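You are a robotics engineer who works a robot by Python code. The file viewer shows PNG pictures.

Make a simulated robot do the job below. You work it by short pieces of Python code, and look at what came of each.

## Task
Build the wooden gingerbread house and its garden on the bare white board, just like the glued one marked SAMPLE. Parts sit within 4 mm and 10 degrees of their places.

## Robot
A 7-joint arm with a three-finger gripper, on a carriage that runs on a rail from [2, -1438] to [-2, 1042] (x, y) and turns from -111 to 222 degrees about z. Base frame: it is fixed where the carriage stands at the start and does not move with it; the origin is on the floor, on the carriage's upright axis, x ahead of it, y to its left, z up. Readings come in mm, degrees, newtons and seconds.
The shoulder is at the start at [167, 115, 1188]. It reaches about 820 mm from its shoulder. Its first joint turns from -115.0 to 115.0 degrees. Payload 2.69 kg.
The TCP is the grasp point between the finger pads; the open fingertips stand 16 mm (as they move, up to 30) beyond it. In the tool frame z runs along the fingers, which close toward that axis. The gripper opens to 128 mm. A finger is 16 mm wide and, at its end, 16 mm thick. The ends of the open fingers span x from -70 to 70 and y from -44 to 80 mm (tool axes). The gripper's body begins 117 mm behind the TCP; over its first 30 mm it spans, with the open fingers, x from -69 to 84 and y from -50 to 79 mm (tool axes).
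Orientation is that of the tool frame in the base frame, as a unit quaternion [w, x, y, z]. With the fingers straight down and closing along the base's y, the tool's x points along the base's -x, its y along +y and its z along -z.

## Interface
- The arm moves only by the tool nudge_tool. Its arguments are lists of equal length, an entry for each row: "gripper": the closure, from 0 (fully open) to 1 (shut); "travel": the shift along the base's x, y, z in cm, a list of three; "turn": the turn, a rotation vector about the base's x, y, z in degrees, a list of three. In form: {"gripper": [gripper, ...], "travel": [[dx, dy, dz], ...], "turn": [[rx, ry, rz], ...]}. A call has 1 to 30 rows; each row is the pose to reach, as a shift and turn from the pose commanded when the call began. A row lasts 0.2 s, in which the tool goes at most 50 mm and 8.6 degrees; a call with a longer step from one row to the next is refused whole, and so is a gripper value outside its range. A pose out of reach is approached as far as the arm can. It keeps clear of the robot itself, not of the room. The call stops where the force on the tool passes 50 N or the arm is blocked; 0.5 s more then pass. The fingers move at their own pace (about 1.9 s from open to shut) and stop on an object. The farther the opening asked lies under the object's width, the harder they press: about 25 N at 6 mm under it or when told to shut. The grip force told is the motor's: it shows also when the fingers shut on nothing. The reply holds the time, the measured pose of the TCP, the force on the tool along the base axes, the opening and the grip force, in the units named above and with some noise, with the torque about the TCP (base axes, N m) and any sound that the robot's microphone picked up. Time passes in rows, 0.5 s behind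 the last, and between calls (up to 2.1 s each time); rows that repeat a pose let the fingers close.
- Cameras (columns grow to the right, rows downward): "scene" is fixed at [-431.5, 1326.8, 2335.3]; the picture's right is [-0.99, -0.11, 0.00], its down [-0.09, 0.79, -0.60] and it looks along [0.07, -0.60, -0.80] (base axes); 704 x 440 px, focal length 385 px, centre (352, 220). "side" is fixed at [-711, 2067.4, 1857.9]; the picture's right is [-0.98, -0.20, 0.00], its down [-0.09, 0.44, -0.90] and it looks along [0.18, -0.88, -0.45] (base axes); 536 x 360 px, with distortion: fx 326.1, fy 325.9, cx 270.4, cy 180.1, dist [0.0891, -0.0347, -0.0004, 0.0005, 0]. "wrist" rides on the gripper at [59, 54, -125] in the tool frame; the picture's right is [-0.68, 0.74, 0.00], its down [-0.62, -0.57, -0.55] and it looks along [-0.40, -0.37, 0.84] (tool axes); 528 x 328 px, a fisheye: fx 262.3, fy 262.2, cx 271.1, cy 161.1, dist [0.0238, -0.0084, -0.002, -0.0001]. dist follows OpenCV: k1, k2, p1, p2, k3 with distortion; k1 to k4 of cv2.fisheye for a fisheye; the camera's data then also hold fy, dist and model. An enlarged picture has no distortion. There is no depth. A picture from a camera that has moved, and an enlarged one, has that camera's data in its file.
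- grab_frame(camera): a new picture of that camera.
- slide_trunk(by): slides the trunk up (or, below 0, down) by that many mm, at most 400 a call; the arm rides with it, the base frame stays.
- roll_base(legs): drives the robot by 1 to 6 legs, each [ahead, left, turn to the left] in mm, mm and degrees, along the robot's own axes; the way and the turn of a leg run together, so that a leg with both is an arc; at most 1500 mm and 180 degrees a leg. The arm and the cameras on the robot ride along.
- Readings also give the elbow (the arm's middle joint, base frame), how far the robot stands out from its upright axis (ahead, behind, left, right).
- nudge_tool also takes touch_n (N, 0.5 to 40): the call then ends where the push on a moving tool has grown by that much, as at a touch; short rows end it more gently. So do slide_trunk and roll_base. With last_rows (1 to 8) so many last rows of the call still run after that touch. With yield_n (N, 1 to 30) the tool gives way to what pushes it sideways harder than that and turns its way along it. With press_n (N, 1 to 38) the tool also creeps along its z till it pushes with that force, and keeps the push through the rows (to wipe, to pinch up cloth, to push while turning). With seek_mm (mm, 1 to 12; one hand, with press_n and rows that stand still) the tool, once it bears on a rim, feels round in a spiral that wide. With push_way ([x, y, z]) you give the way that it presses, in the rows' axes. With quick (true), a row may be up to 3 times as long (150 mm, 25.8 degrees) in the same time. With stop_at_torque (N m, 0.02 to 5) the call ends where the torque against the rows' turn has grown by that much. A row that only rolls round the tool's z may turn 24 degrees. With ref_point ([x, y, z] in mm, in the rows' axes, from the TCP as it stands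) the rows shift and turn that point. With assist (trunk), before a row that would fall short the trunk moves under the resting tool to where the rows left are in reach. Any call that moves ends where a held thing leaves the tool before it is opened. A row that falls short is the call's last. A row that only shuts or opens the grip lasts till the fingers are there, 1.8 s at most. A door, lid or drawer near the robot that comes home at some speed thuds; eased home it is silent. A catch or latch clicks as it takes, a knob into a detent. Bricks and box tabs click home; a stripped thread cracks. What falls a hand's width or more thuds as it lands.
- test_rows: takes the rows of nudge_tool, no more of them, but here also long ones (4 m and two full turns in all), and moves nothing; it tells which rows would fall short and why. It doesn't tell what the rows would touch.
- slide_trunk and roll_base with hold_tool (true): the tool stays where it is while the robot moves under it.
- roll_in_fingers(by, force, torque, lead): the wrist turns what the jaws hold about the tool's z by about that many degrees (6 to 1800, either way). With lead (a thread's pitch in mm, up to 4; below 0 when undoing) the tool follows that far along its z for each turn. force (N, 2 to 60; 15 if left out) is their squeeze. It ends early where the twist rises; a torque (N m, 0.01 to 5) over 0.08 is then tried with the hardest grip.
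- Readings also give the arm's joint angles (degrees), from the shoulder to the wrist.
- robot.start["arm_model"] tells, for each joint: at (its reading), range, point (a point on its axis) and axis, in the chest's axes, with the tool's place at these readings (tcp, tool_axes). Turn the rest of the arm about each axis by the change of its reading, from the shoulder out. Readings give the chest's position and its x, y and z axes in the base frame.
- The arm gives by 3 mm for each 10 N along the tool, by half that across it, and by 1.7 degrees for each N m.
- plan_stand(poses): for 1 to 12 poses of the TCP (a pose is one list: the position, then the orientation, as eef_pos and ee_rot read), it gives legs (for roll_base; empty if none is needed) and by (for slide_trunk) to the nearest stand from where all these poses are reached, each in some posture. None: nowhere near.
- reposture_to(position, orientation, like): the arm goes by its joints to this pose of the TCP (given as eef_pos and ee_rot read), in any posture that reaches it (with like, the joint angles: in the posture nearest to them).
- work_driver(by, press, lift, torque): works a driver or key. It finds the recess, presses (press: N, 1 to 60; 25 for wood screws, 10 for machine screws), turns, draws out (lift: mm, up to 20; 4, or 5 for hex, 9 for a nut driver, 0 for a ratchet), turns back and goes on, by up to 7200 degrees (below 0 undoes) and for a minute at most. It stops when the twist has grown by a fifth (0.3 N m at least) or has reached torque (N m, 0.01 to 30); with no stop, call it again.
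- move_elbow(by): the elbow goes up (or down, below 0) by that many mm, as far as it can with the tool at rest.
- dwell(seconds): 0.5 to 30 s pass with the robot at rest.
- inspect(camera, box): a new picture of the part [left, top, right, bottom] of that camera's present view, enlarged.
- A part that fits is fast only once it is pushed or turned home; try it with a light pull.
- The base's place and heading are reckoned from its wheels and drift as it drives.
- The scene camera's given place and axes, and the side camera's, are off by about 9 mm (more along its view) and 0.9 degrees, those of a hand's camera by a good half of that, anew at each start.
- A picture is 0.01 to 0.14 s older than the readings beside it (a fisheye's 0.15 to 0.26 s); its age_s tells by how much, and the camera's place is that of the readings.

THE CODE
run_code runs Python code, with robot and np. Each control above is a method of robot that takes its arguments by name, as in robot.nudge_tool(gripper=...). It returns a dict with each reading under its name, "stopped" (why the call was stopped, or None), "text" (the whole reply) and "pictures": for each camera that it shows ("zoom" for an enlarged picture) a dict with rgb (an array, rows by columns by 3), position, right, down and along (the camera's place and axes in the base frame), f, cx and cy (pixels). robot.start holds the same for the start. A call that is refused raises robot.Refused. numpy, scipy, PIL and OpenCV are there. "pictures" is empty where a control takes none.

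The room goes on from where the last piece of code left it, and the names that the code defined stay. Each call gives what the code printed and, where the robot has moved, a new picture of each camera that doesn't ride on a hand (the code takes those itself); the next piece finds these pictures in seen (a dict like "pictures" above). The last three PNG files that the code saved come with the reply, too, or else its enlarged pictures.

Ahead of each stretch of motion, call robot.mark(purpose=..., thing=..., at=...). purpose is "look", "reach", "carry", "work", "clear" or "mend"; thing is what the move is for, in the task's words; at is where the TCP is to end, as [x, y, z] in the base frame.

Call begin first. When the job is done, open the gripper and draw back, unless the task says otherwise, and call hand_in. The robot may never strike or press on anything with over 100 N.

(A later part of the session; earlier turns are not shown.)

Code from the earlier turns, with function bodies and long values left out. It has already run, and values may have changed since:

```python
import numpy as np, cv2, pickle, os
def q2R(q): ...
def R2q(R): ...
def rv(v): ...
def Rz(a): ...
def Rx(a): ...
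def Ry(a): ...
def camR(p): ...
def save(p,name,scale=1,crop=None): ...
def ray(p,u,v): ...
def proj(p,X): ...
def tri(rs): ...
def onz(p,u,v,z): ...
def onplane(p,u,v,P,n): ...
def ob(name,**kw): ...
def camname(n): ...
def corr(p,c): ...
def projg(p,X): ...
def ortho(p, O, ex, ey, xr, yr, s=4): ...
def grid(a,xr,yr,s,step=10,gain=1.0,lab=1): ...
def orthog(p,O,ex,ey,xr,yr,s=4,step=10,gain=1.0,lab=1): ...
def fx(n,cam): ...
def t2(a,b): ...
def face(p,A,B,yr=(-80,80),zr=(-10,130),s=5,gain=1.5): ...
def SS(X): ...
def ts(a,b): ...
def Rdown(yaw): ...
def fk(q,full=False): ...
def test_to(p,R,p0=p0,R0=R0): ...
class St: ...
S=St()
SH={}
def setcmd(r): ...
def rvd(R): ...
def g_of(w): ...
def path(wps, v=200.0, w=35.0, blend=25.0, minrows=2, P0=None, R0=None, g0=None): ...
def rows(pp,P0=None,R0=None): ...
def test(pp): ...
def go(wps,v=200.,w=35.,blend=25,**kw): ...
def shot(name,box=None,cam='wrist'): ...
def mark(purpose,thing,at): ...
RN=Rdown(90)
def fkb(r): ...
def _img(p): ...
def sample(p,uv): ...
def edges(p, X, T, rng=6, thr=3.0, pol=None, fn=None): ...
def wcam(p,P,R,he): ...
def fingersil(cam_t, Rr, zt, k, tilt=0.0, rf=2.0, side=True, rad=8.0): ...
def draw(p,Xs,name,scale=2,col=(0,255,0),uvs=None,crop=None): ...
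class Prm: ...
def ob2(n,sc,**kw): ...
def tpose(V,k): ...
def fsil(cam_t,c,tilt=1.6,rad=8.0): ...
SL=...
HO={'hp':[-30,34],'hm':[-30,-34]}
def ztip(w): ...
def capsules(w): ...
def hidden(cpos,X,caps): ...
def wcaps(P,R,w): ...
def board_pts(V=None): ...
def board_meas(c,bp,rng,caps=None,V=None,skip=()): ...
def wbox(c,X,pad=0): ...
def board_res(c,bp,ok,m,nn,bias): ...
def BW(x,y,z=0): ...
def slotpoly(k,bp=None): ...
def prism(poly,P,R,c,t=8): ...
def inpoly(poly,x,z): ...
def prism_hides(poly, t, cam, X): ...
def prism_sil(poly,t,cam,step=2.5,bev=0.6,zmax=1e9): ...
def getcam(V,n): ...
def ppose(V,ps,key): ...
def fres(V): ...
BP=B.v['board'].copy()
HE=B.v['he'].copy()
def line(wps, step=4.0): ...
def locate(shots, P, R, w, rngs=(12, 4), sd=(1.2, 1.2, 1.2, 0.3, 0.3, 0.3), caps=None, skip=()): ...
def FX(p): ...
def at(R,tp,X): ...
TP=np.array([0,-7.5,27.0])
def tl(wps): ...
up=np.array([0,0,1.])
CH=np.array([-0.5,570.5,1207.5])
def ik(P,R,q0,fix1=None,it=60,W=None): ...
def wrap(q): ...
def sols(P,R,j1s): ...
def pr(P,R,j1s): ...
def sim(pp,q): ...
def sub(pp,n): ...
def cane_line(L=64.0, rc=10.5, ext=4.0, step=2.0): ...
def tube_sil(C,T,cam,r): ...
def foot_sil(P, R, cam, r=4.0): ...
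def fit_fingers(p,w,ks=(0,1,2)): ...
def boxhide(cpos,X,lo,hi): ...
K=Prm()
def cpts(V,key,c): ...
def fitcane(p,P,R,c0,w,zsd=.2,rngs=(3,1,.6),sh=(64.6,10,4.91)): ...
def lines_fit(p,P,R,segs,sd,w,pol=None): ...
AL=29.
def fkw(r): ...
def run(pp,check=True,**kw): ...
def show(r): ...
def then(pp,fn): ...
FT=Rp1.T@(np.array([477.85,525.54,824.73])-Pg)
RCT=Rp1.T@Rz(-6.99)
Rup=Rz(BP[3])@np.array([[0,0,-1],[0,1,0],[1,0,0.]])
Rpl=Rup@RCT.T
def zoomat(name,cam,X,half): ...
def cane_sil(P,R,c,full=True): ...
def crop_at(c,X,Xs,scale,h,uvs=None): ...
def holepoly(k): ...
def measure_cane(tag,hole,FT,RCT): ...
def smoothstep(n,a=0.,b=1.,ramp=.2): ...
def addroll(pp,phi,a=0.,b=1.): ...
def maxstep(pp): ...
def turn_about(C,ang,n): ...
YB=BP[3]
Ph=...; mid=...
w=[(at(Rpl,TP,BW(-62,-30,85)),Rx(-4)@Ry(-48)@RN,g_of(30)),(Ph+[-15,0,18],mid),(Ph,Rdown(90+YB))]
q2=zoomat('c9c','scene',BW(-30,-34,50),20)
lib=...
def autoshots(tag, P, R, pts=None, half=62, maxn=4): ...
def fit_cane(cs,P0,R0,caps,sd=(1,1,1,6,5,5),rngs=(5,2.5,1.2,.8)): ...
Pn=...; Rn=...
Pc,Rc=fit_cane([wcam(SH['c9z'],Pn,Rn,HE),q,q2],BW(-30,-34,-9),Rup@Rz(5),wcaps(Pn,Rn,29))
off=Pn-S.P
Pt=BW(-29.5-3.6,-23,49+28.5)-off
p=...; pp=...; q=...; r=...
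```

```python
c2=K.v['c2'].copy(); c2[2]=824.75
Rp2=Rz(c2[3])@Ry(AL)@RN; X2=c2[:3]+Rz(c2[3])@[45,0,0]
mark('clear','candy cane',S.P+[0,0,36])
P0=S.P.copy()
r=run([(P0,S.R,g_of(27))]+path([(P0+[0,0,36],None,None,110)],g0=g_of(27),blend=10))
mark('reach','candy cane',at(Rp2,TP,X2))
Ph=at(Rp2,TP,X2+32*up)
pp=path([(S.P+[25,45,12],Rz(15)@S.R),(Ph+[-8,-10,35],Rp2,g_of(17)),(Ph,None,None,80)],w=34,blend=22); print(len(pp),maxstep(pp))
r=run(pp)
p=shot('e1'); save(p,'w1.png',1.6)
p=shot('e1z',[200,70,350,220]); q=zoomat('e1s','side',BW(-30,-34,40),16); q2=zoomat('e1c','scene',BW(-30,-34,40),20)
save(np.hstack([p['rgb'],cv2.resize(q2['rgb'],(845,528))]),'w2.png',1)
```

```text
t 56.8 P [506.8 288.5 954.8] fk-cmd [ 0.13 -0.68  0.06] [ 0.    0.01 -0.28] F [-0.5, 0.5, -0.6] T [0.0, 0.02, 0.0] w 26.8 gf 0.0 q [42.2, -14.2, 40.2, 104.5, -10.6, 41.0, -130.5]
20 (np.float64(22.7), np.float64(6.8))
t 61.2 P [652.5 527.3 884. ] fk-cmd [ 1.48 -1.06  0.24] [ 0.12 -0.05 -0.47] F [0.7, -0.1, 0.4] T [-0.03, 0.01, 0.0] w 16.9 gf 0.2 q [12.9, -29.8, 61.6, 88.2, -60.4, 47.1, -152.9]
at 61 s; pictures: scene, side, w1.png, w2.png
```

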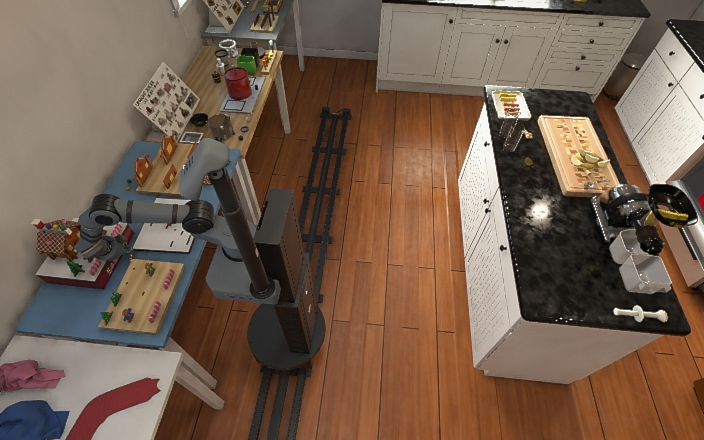

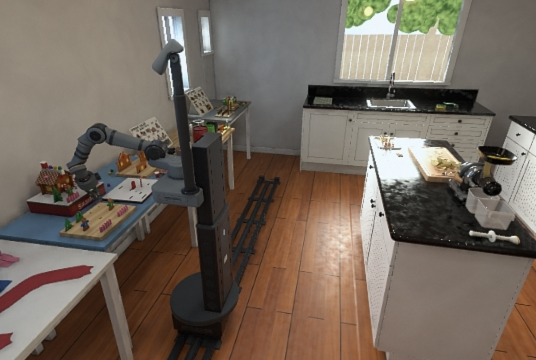

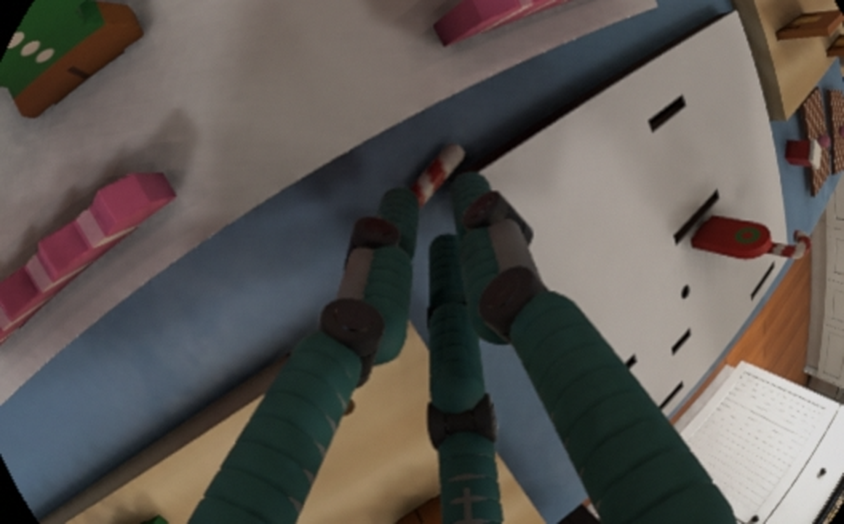

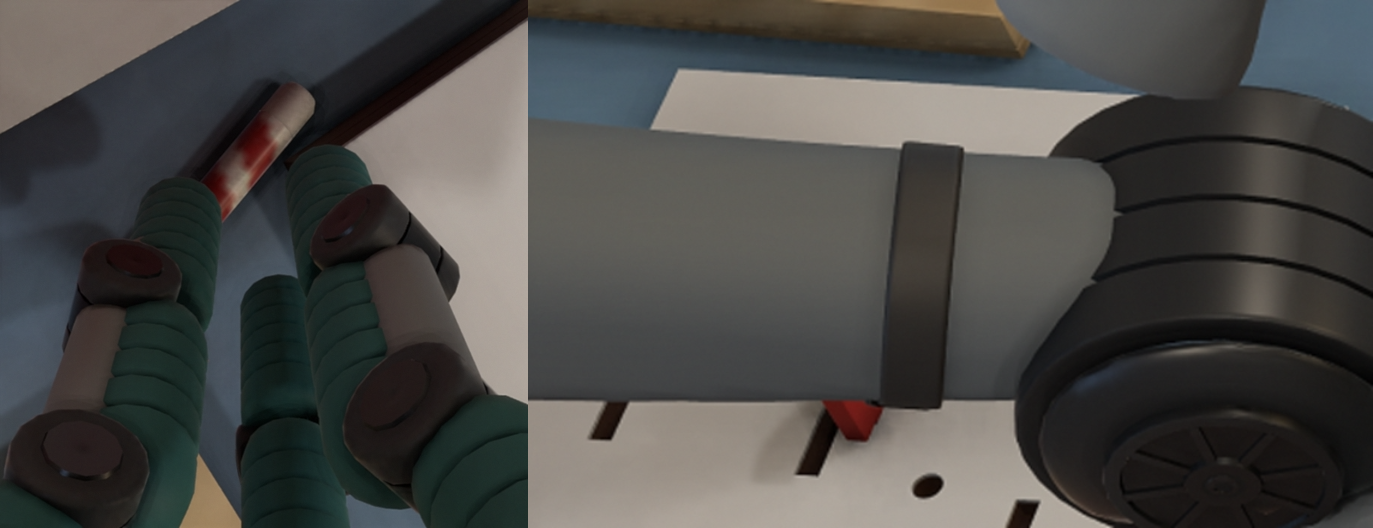

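```python
Pn,Rn=locate(autoshots('e1',S.P,S.R)+['e1z'],S.P,S.R,17,caps=[(BW(2,-10,5),BW(2,-10,45),12),(BW(2,10,5),BW(2,10,45),12)],skip=['door','hm'])
cc,sd,n=fitcane(SH['e1z'],Pn,Rn,c2,17); print(cc,sd,n,fit_fingers(SH['e1z'],17))
off=Pn-S.P
yaw=0.5*(cc[3]+c2[3]); X2=(cc[:3]+Rz(cc[3])@[15,0,0])+Rz(yaw)@[30,0,0]; X2[2]=824.75
Rp2=Rz(yaw)@Ry(AL)@RN; Pt=at(Rp2,TP,X2)-off
print(Pt-S.P,'camera',Pt+Rp2@HE[:3])
assert np.linalg.norm((Pt-S.P)[:2])<5
pp=line([(np.r_[Pt[:2],S.P[2]-8],Rp2,4),(Pt+[0,0,5],None,5),(Pt+[0,0,-5],None,1.5)])
r=run(pp,touch_n=2.5); print(S.P-Pt)
p=shot('e2z',[200,70,350,220]); save(p,'w2.png',1.2)
print(fitcane(p,S.P+off,Rn,cc,17,zsd=3))
```

```text
locate [-1.07 -0.78 -1.15  0.08  0.32 -0.37] sd [0.13 0.13 0.18 0.03 0.03 0.03] n [177, 36, 10, 2] med 0.47
[667.89 477.86 824.85 108.13] [0.08 0.11 0.2  0.22] 36 {0: array([-0.02, 16.69, 28.61]), 1: array([-14.29,  -8.25,  28.6 ]), 2: array([14.32, -7.7 , 28.61])}
[  1.73   1.08 -30.85] camera [703.49 560.82 985.38]
cmd now [652.98 527.63 854.2 ] short of the end by [ 0.    0.   -6.05]
t 64.3 P [652.8 528.1 852.1] fk-cmd [ 0.94 -1.03  0.  ] [ 0.2  -0.05 -0.48] F [0.3, -0.1, 0.0] T [-0.03, 0.03, 0.01] w 16.9 gf 0.1 q [14.6, -32.1, 67.0, 84.4, -61.2, 46.0, -150.5]
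   >> stopped in row 13: the force on the tool changed by as much as was asked; the commanded pose now lies on the row's line, as far along as the tool got
[0.   0.   1.05]
(array([668.61, 479.09, 829.18, 107.84]), array([0.17, 0.44, 0.84, 0.11]), np.int64(35))
at 64 s; pictures: scene, side, w2.png
```

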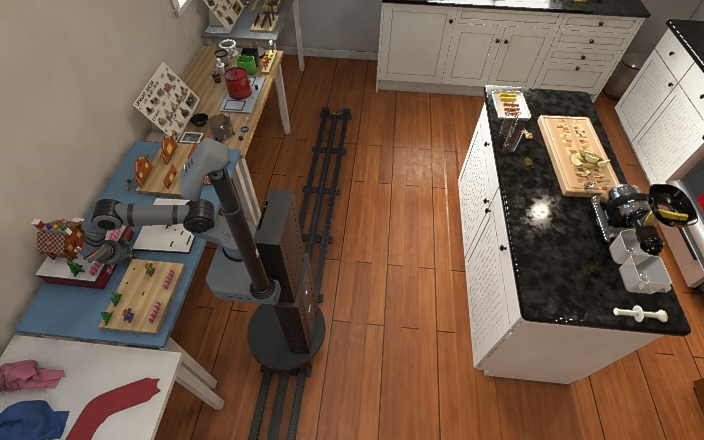

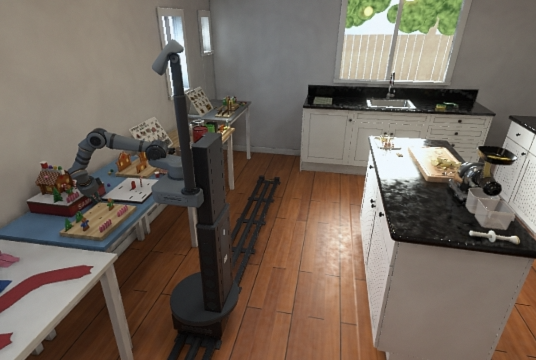

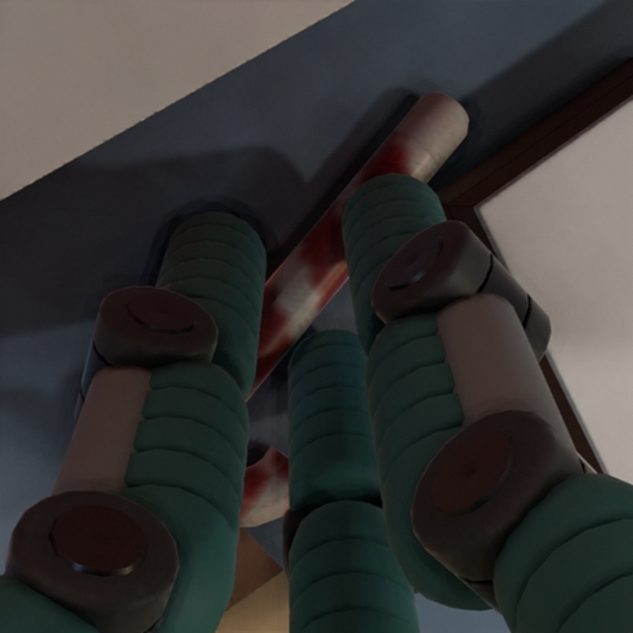

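```python
r=run([(S.P+[0,0,-1.3],S.R,g_of(14)),(S.P+[0,0,-2.4],S.R,g_of(7)),(S.P+[0,0,-2.4],S.R,g_of(7))])
p=shot('e3z',[200,70,350,220]); save(np.hstack([p['rgb'],SH['c5z']['rgb']]),'w2.png',1); print(fit_fingers(p,13))
cand={}
for rx in (-6,-10,-14,-18,-22):
  for ry in (-10,-22):
    mid=Rx(rx)@Ry(ry)@RN
    w=[(S.P+[0,0,10],None,None,30),(S.P+[-8,0,65],None,None,90),(at(RN,TP,[560,470,950]),Rx(5)@Rz(20)@RN),(at(mid,TP,[497,430,950]),mid),(at(Rpl,FT,BW(-30,34,40)),Rpl),(at(Rpl,FT,BW(-30,34,12)),None,None,60)]
    pp=path(w,w=30,blend=25); cand[rx,ry]=pp
    t=robot.test_rows(**rows(sub(pp,28)+[(at(Rpl,FT,BW(-30,34,-12)),Rpl,.9)]))['text']
    print(rx,ry,len(pp),maxstep(pp),t[:130])
```

```text
t 65.2 P [653.8 527.8 852.5] fk-cmd [ 1.47 -1.37  1.56] [ 0.15 -0.09 -0.06] F [0.0, -0.1, 3.6] T [0.02, 0.03, -0.02] w 12.3 gf 11.8 q [14.7, -32.2, 67.1, 84.5, -61.6, 45.7, -150.3]
{0: array([-0.01, 14.45, 28.19]), 1: array([-12.52,  -6.95,  28.21]), 2: array([12.32, -6.48, 28.21])}
-6 -10 37 (np.float64(19.3), np.float64(6.0)) every row is in reach
-6 -22 36 (np.float64(17.9), np.float64(6.0)) every row is in reach
-10 -10 37 (np.float64(18.0), np.float64(6.0)) every row is in reach
-10 -22 36 (np.float64(18.0), np.float64(6.0)) every row is in reach
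-14 -10 38 (np.float64(17.9), np.float64(6.0)) every row is in reach
-14 -22 37 (np.float64(17.9), np.float64(6.0)) every row is in reach
-18 -10 39 (np.float64(17.9), np.float64(6.0)) every row is in reach
-18 -22 37 (np.float64(18.0), np.float64(6.0)) every row is in reach
-22 -10 39 (np.float64(18.0), np.float64(6.0)) every row is in reach
-22 -22 38 (np.float64(17.8), np.float64(6.0)) every row is in reach
at 65 s; pictures: scene, side, w2.png
```

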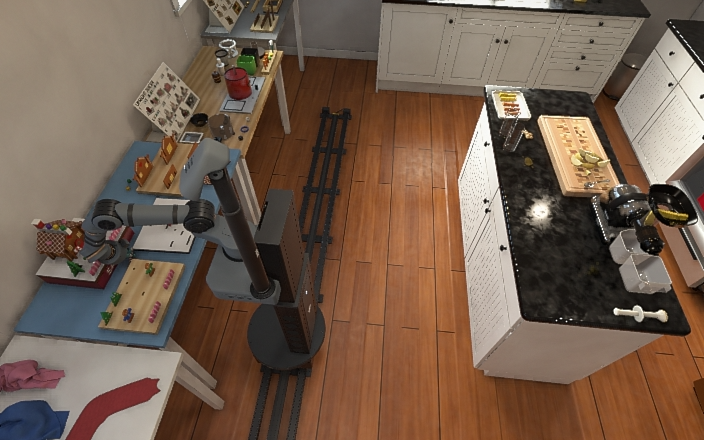

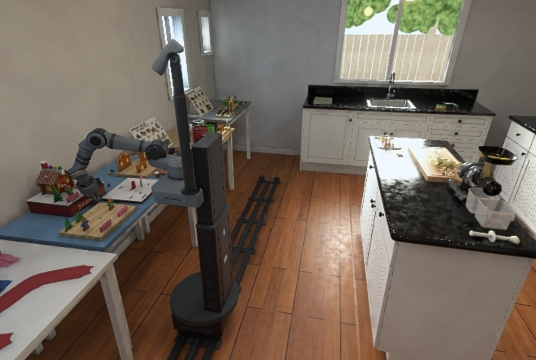

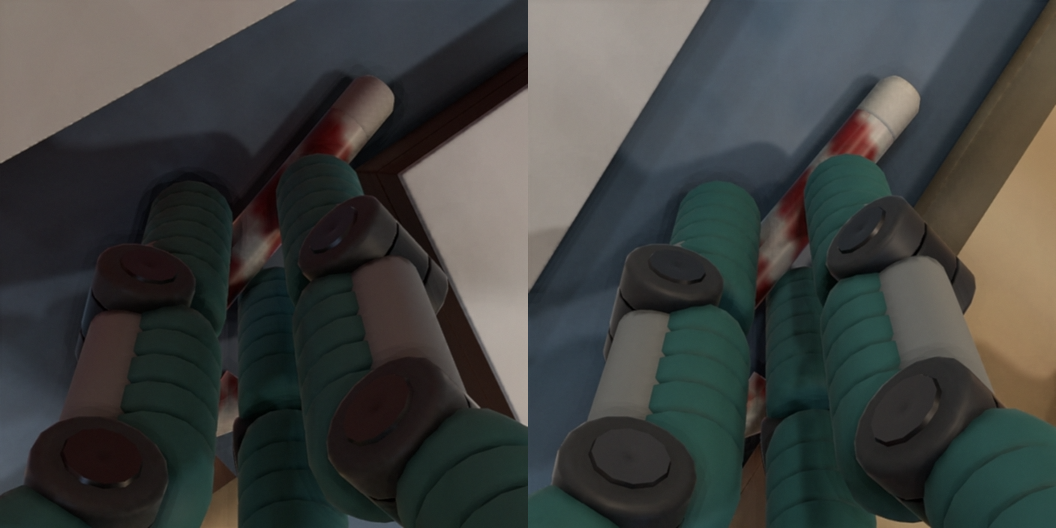

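```python
mark('carry','candy cane',at(Rpl,FT,BW(-30,34,-9)))
mid=Rx(-13)@Ry(-12)@RN
w=[(S.P+[0,0,8],None,None,30),(S.P+[-8,0,62],None,None,120),(at(RN,TP,[560,470,950]),Rx(5)@Rz(20)@RN),(at(mid,TP,[497,430,950]),mid),(at(Rpl,FT,BW(-30,34,40)),Rpl),(at(Rpl,FT,BW(-30,34,12))+[.5,0,0],None,None,70)]
pp=path(w,w=39,v=220,blend=20); print(len(pp),maxstep(pp))
r=run(pp)
Pn,Rn,Pf,Rf=measure_cane('e4','hp',FT,RCT)
```

```text
29 (np.float64(23.0), np.float64(7.9))
t 72.3 P [474.  366.1 901.3] fk-cmd [ 1.28 -1.1   4.14] [ 0.28 -0.05 -0.1 ] F [-0.6, -0.1, -0.6] T [-0.01, -0.04, -0.04] w 7.4 gf 0.1 q [-19.2, 104.2, 69.0, 123.1, -60.3, -73.4, -82.9]
locate [-0.3   1.02  1.14  0.11 -0.26 -0.02] sd [0.07 0.07 0.06 0.03 0.03 0.04] n [35, 82, 37, 17] med 0.71
cane [-0.94  0.28  0.29  2.55  1.1  -0.93] [0.17 0.17 0.17 0.52 0.2  0.22] [4, 21, 25]
to hole [ -0.15  -1.38 -12.33] axis [ 0.02 -0.02  1.  ] hook [-0.08  1.    0.02]
at 72 s; pictures: scene, side, o1.png
```

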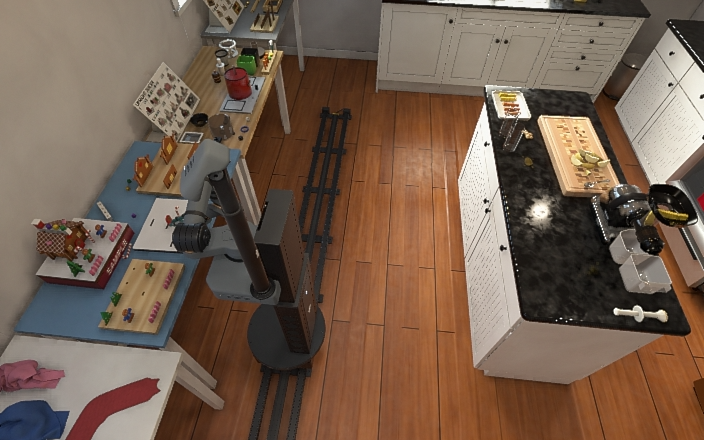

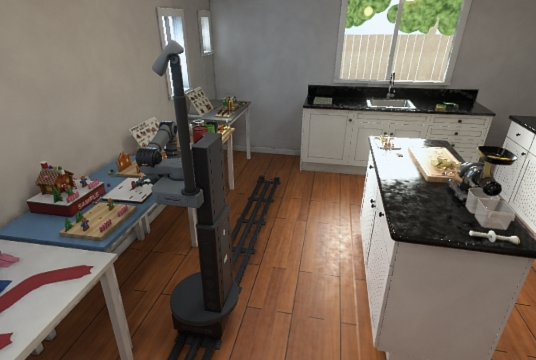

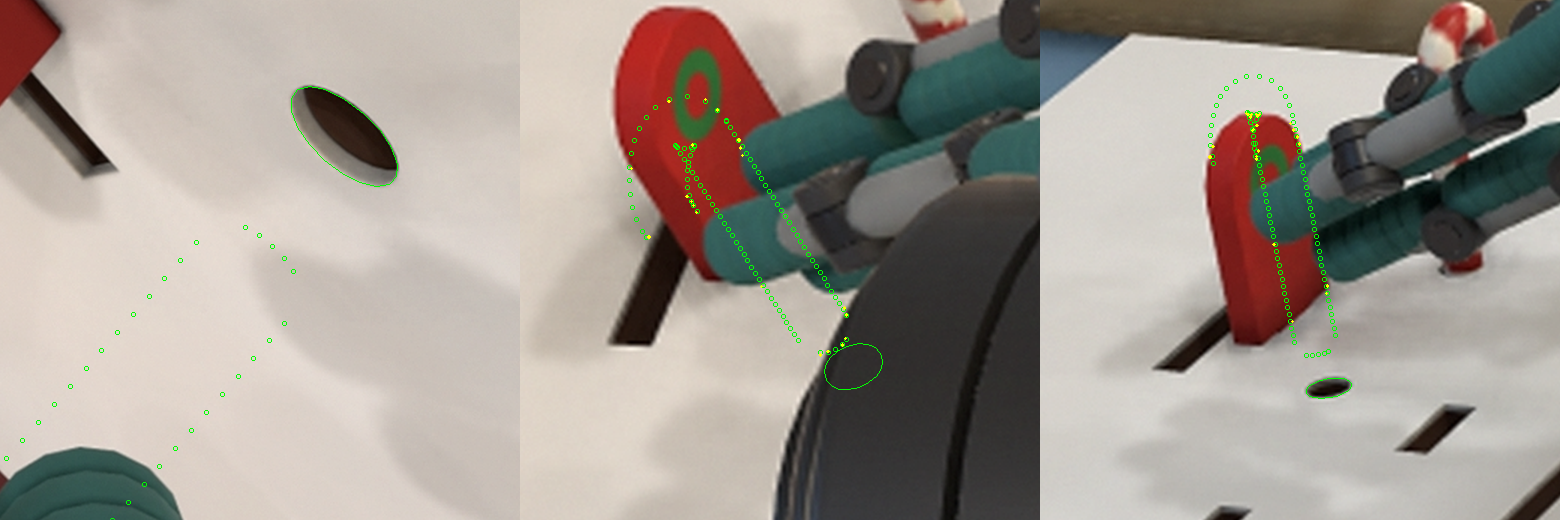

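```python
print(S.last['text'])
q=zoomat('f1','scene',[640,500,825],40); save(q,'w1.png',1.6)
q2=zoomat('f2','side',[640,500,825],30); save(q2,'w2.png',1.6)
save(orthog(q,[0,0,824.8],[0,-1,0],[1,0,0],(-570,-420),(590,720),6,10,1.5,1),'o1.png')
```

```text
time: 72.3
eef_pos: [474.0, 366.1, 901.3]
ee_rot: [-0.366, 0.618, -0.6, 0.351]
ft_force: [-0.6, -0.1, -0.6]
wrist_torque: [-0.01, -0.04, -0.04]
width: 7.4
grip_force: 0.1
joint angles: [-19.2, 104.2, 69.0, 123.1, -60.3, -73.4, -82.9]
elbow: [230.6, 342.5, 1276.0]
joints allow a turn about the tool's z of: [280.0, -110.0]
trunk travel left (down, up): [-823.0, 167.0]
robot x, y, heading: [0.0, 571.3, -0.2]
stands out: [509.0, 218.0, 681.0, 2221.0]
chest position: [-1.6, 571.9, 1202.4]
chest axes: [[1.0, -0.0046, 0.0], [0.0046, 1.0, 0.0001], [0.0, -0.0001, 1.0]]
at 72 s; pictures: w1.png, w2.png, o1.png
```

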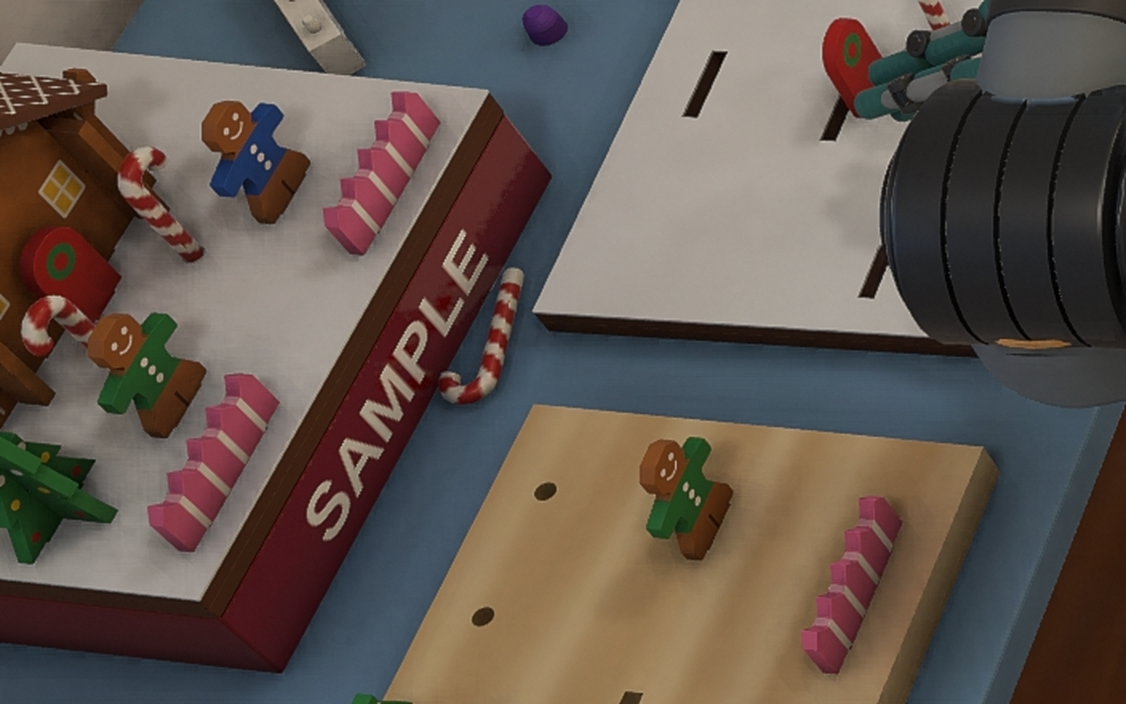

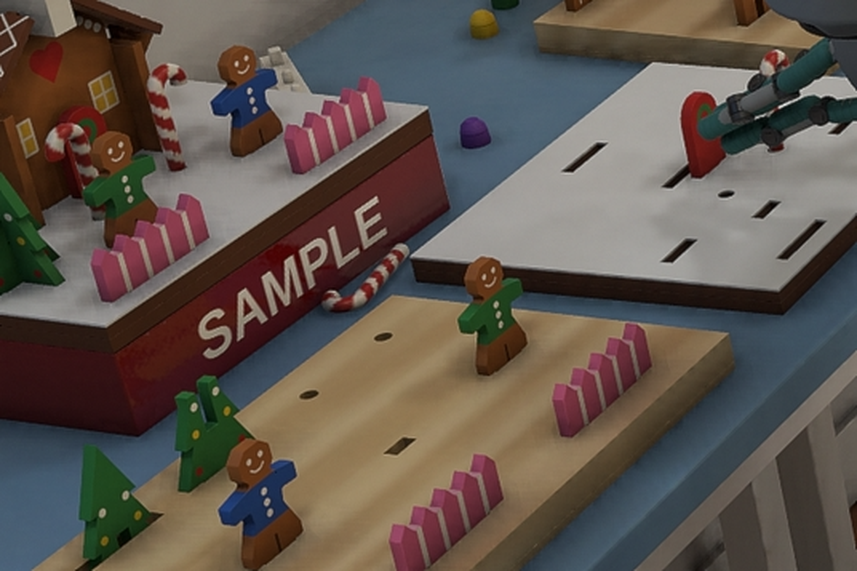

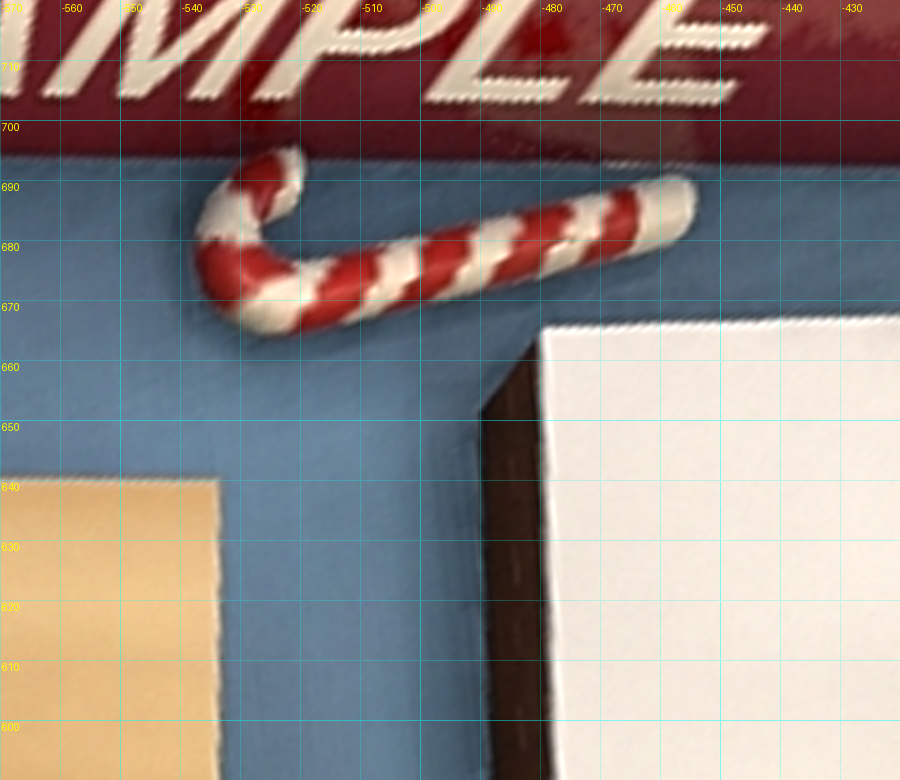

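```python
def flat_R(yaw,flip): return Rz(yaw)@(Rx(180) if flip else np.eye(3))
qa=zoomat('f3','scene',[676,495,825],16); qb=zoomat('f4','side',[676,495,825],11)
Pc,Rc=fit_cane([qa,qb],np.array([685.5,456.5,824.8]),flat_R(103.5,True),[],sd=(2,2,.3,.5,.3,2),rngs=(2.5,1.2,.8))
cy=np.degrees(np.arctan2(Rc[1,0],Rc[0,0])); print(Pc,cy,Pc+Rc@[46.5,0,0])
CH[2]=1205.0
Rp3=Rz(118)@Ry(AL)@RN; X3=Pc+Rc@[46.5,0,0]
Ph=at(Rp3,TP,X3+[-4,0,30])
mark('mend','candy cane',at(Rp3,TP,X3))
mid=Rx(-13)@Ry(-12)@RN
w=[(S.P+[-8,5,30],None,None,120),(at(mid,TP,[497,430,950]),mid,g_of(17)),(at(RN,TP,[560,470,950]),Rx(5)@Rz(25)@RN),(Ph+[-10,3,35],Rp3),(Ph,None,None,90)]
pp=path(w,w=39,v=220,blend=20); print(len(pp),maxstep(pp))
print(robot.test_rows(**rows(sub(pp,28)+[(at(Rp3,TP,X3),Rp3,.9)]))['text'])
```

```text
cane [0. 0. 0. 0. 0. 0.] [2.  2.  0.3 0.5 0.3 2. ] [0, 0]
[685.5 456.5 824.8] 103.50000000000001 [674.64 501.72 824.8 ]
28 (np.float64(19.5), np.float64(7.9))
every row is in reach
at 72 s; pictures: scene, side, o1.png
```

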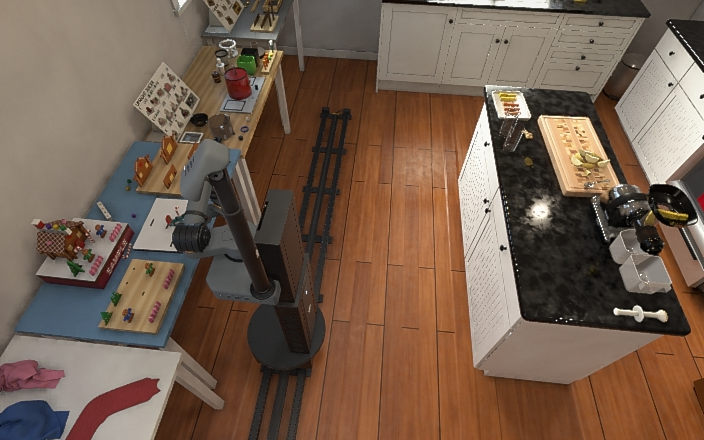

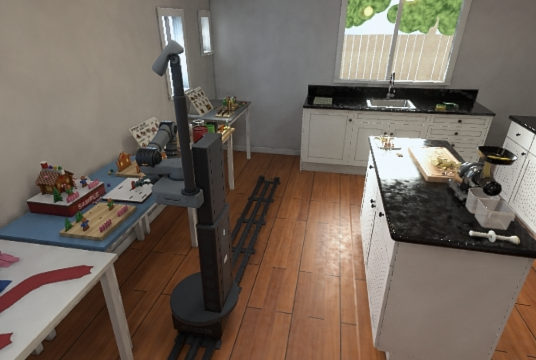

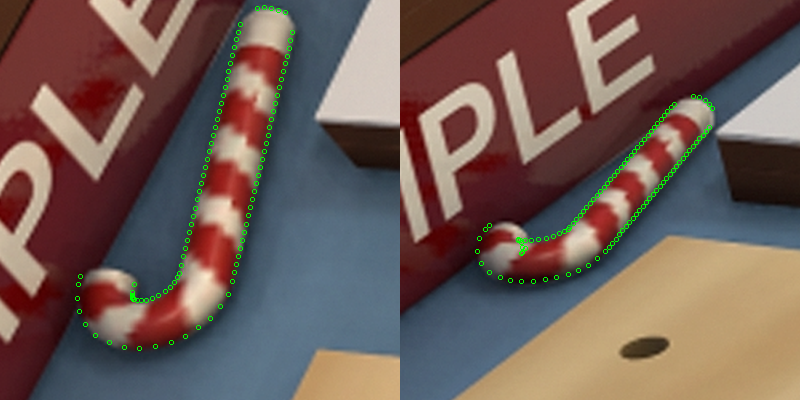

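```python
r=run(pp)
print(r['chest position'],r['trunk travel left (down, up)'])
p=shot('g1z',[190,60,350,220]); save(p,'w2.png',1.6)
Pn,Rn=locate(autoshots('g1',S.P,S.R)+['g1z'],S.P,S.R,17,caps=[(BW(2,-10,5),BW(2,-10,45),12),(BW(2,10,5),BW(2,10,45),12)],skip=['door','hm'])
def fitflat(pn,P,R,c0,w,zsd=.2,extra=[],rngs=(3,1,.6)):
    c=wcam(SH[pn],P,R,HE); L=Prm(); L.add('c',c0,[3,3,zsd,4]); cs=[c]+extra
    for rng in rngs:
        M=[]
        for c in cs:
            X,T=cane_sil(L.v['c'][:3],flat_R(L.v['c'][3],True),c); sc=c['f']/np.linalg.norm(X[0]-c['position']); ok,m,nn=edges(c,X,T,rng=max(2,rng*sc),pol=[1,0,-.6],thr=2.5); ok&=~hidden(c['position'],X,wcaps(P,R,w)); M.append((c,ok,m,nn))
        L.solve(lambda V:np.concatenate([((proj(c,cane_sil(V['c'][:3],flat_R(V['c'][3],True),c)[0])-m)*nn).sum(1)[ok]/.7 for c,ok,m,nn in M]),loss='cauchy')
    print('flat',L.v['c'],L.sd['c'],[int(m[1].sum()) for m in M]); return L.v['c']
cc=fitflat('g1z',Pn,Rn,[685.5,456.5,824.8,103.5],17); cc2=fitflat('g1z',Pn,Rn,cc,17,extra=[qa])
c=wcam(SH['g1z'],Pn,Rn,HE); save(orthog(wcam(shot('g1y',[120,40,330,220]),Pn,Rn,HE),[0,0,898.],[0,-1,0],[1,0,0],(-570,-470),(670,720),8,5,1.8,2),'o1.png')
```

```text
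t 78.6 P [667.5 507.  880.4] fk-cmd [ 0.98 -1.21 -2.68] [-0.15 -0.34 -0.35] F [-0.8, 0.1, -0.3] T [0.01, 0.01, -0.01] w 17.2 gf 0.1 q [9.3, -21.5, 59.9, 94.5, -71.2, 37.5, -150.1]
[-1.0, 571.7, 1206.3] [-823.0, 167.0]
locate [-3.23 -0.2  -0.48 -0.24  0.03 -0.13] sd [0.14 0.2  0.25 0.04 0.03 0.04] n [122, 8, 2] med 0.44
flat [685.93 456.73 824.78 103.49] [0.08 0.06 0.17 0.12] [45]
flat [685.77 456.52 824.14 103.49] [0.07 0.05 0.07 0.09] [44, 70]
at 79 s; pictures: scene, side, w2.png, o1.png
```

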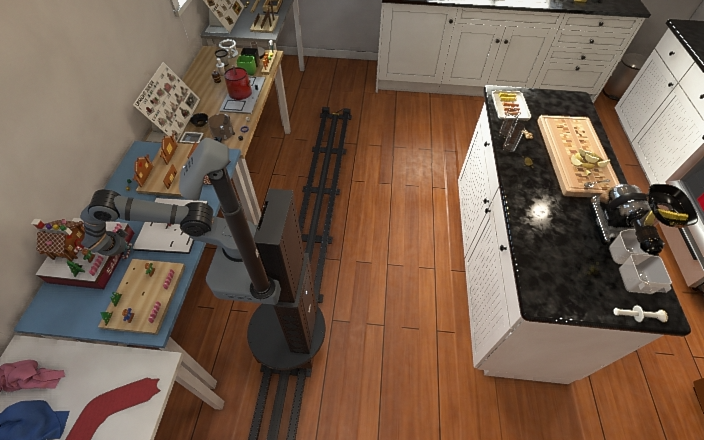

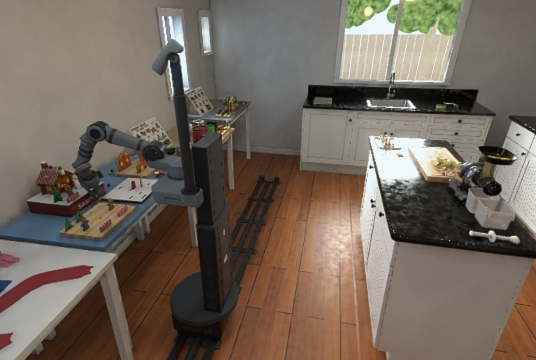

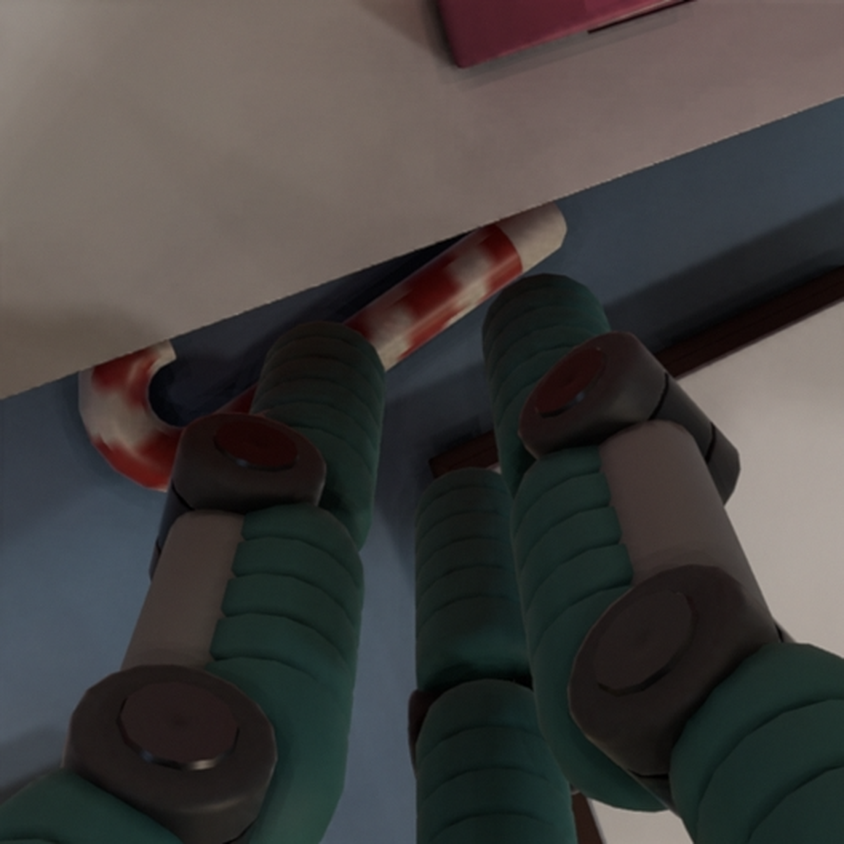

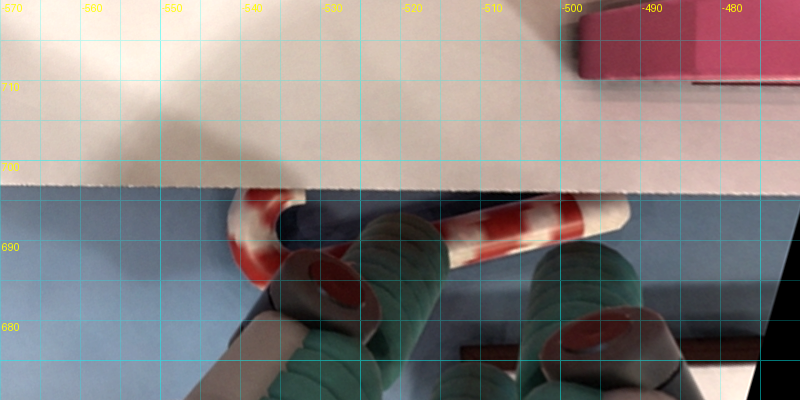

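```python
CH[2]=1207.5
off=Pn-S.P
X3=cc[:3]+Rz(cc[3])@[46.5,0.4,0]; X3[2]=824.8+1.5
Pt=at(Rp3,TP,X3)-off; Rp4=Rz(104)@Ry(AL)@RN; Pd=at(Rp4,TP,X3+[-10.5,5,0])-off
pp=line([(np.r_[Pt[:2],S.P[2]-12],None,4),(Pt,None,3)])
pp=then(pp,lambda:[(at(Rz(118-14*max(0,k*1.3-.3))@Ry(AL)@RN,TP,X3+k*np.array([-10.5,5,0]))-off,Rz(118-14*max(0,k*1.3-.3))@Ry(AL)@RN,S.g) for k in np.arange(1,7)/6])
r=run(pp,touch_n=3)
p=shot('g2z',[190,60,350,220]); save(p,'w2.png',1.4)
Pn,Rn=locate(autoshots('g2',S.P+off,S.R)+['g2z'],S.P+off,S.R,17,caps=[(BW(2,-10,5),BW(2,-10,45),12),(BW(2,10,5),BW(2,10,45),12)],skip=['door','hm'])
cc=fitflat('g2z',Pn,Rn,cc+[-9,4,0,0],17,rngs=(6,3,1,.6)); print('pinch point in cane frame',Rz(cc[3]).T@(Pn+Rn@TP-cc[:3]))
```

```text
cmd now [674.86 507.81 866.81] short of the end by [ -9.01   5.57 -12.79]
t 80.5 P [674.1 508.1 865.4] fk-cmd [-0.6  -1.57  0.  ] [-0.09 -0.4  -0.39] F [-0.8, 0.8, 0.6] T [0.0, 0.02, 0.0] w 17.2 gf 0.2 q [9.0, -20.9, 63.0, 91.6, -71.6, 37.2, -149.7]
   >> stopped in row 7: the force on the tool changed by as much as was asked; the commanded pose now lies on the row's line, as far along as the tool got
locate [ 0.36 -0.41 -2.62 -0.17 -0.16 -0.07] sd [0.17 0.24 0.27 0.04 0.03 0.05] n [121, 9, 1] med 0.53
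flat [674.39 460.12 824.78 103.37] [0.82 2.92 0.2  0.74] [8]
pinch point in cane frame [ 39.94 -10.25  11.71]
at 81 s; pictures: scene, side, w2.png
```

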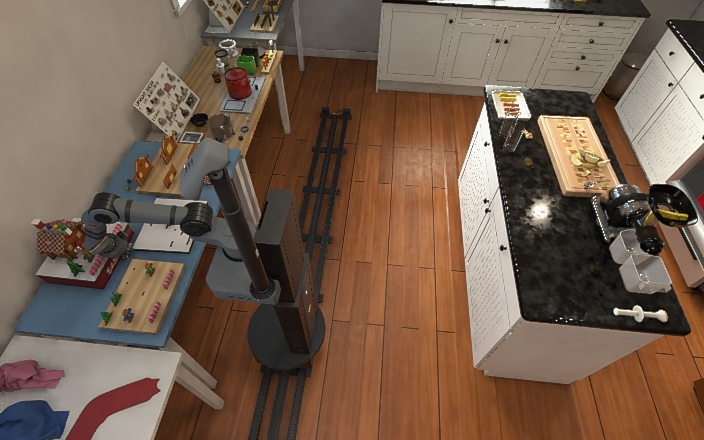

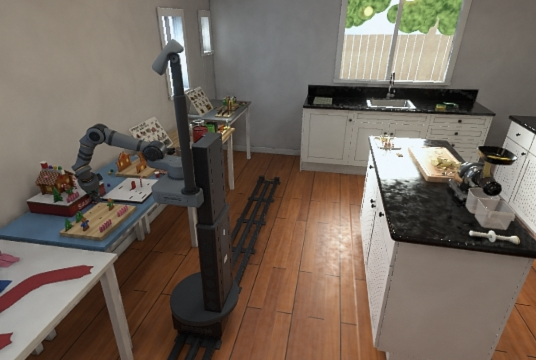

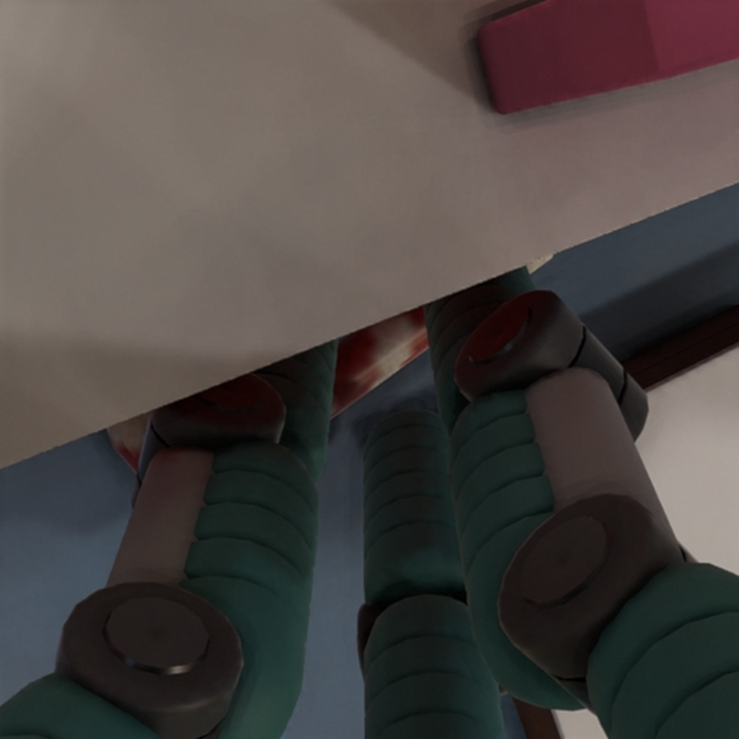

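```python
qa=zoomat('g2a','scene',[676,495,850],18); qb=zoomat('g2b','side',[676,495,850],14)
save(np.hstack([cv2.resize(qa['rgb'],(845,528)),cv2.resize(qb['rgb'],(792,528))]).astype(float).__pow__(.8).__mul__(3.2).clip(0,255),'w1.png')
for k,a in enumerate(np.radians([90,210,330])):
    e=np.array([np.cos(a),np.sin(a),0]); print(k,'tip',Pn+Rn@(e*16.6+[0,0,28.6]),'kn1',Pn+Rn@(e*23.6+[0,0,-11.4]),'kn2',Pn+Rn@(e*25+[0,0,-52.4]))
print('cam',Pn+Rn@HE[:3],'corner',BW(130,150),S.log[-1]['ft_force'],S.log[-1]['wrist_torque'])
p=shot('g2'); save(p['rgb'].astype(float).__pow__(.8).__mul__(3.2).clip(0,255),'w2.png',2)
```

```text
0 tip [685.33 482.08 846.86] kn1 [679.01 493.92 885.19] kn2 [670.17 510.51 921.65]
1 tip [662.46 494.55 834.69] kn1 [646.5  511.65 867.88] kn2 [635.73 529.29 903.32]
2 tip [687.86 508.02 834.72] kn1 [682.61 530.79 867.92] kn2 [673.99 549.57 903.36]
cam [715.68 548.98 995.95] corner [655.06 487.61 838.83] [-0.8, 0.8, 0.6] [0.0, 0.02, 0.0]
at 81 s; pictures: w1.png, w2.png
```

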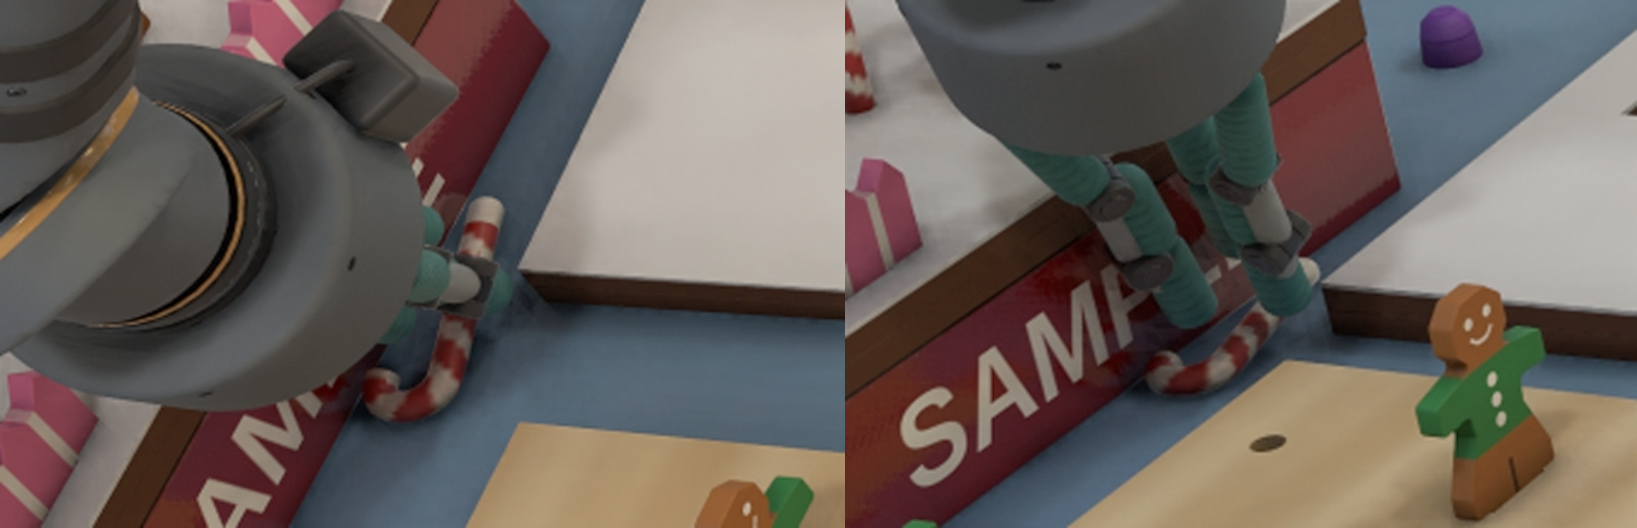

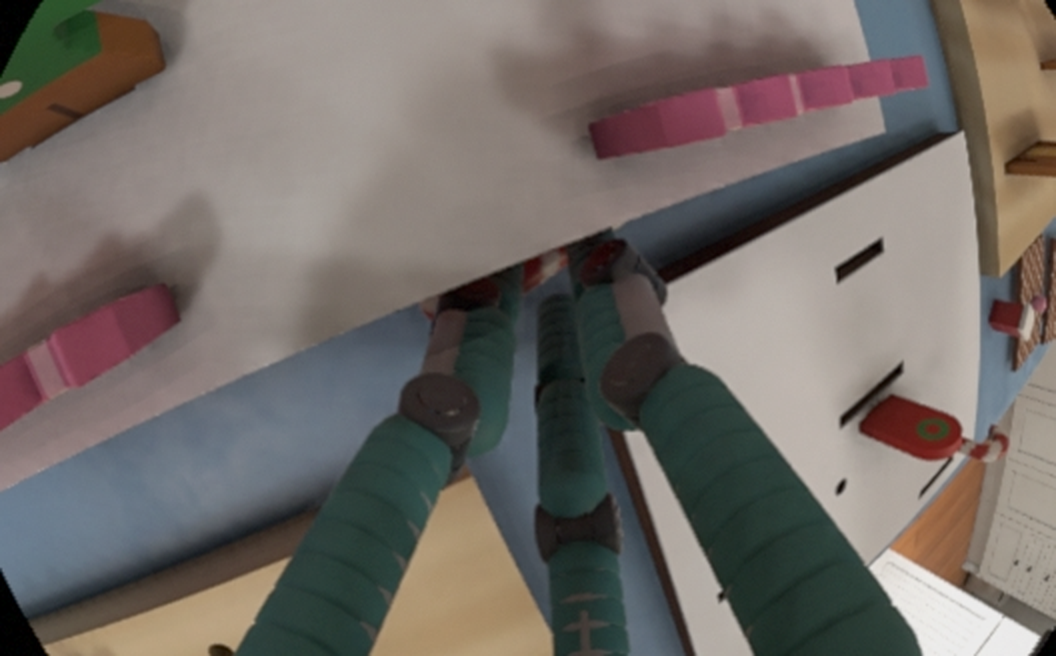

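```python
r=robot.dwell(seconds=1.0); show(r)
ims=[]
for c in (qa,qb):
    XX=[Pn+fsil(Rn.T@(c['position']-Pn),np.array([16.6*np.cos(a),16.6*np.sin(a),28.6]),rad=7.9)[0][:15]@Rn.T for a in np.radians([90,210,330])]
    XX+=[[[696.3,440,819.9],[697.1,580,819.9]],[[695.8,440,898],[697.1,580,898]],[BW(100,150),BW(130,150),BW(130,120)]]+[[x] for x in cane_sil(np.array([685.9,456.7,824.8]),flat_R(103.5,True),c)[0][::2]]
    ims.append(crop_at(c,[678,500,835],XX,2.5,330))
save(np.hstack(ims),'o1.png')
```

```text
t 81.5 P [674.1 508.1 865.4] fk-cmd [-0.6  -1.57  0.  ] [-0.09 -0.4  -0.39] F [0.0, 0.1, -1.3] T [-0.01, 0.0, 0.05] w 17.2 gf 0.1 q [9.0, -20.9, 63.0, 91.6, -71.6, 37.2, -149.7]
   >> mean force: [0.19, -0.25, 0.02]
at 82 s; pictures: scene, side, o1.png
```

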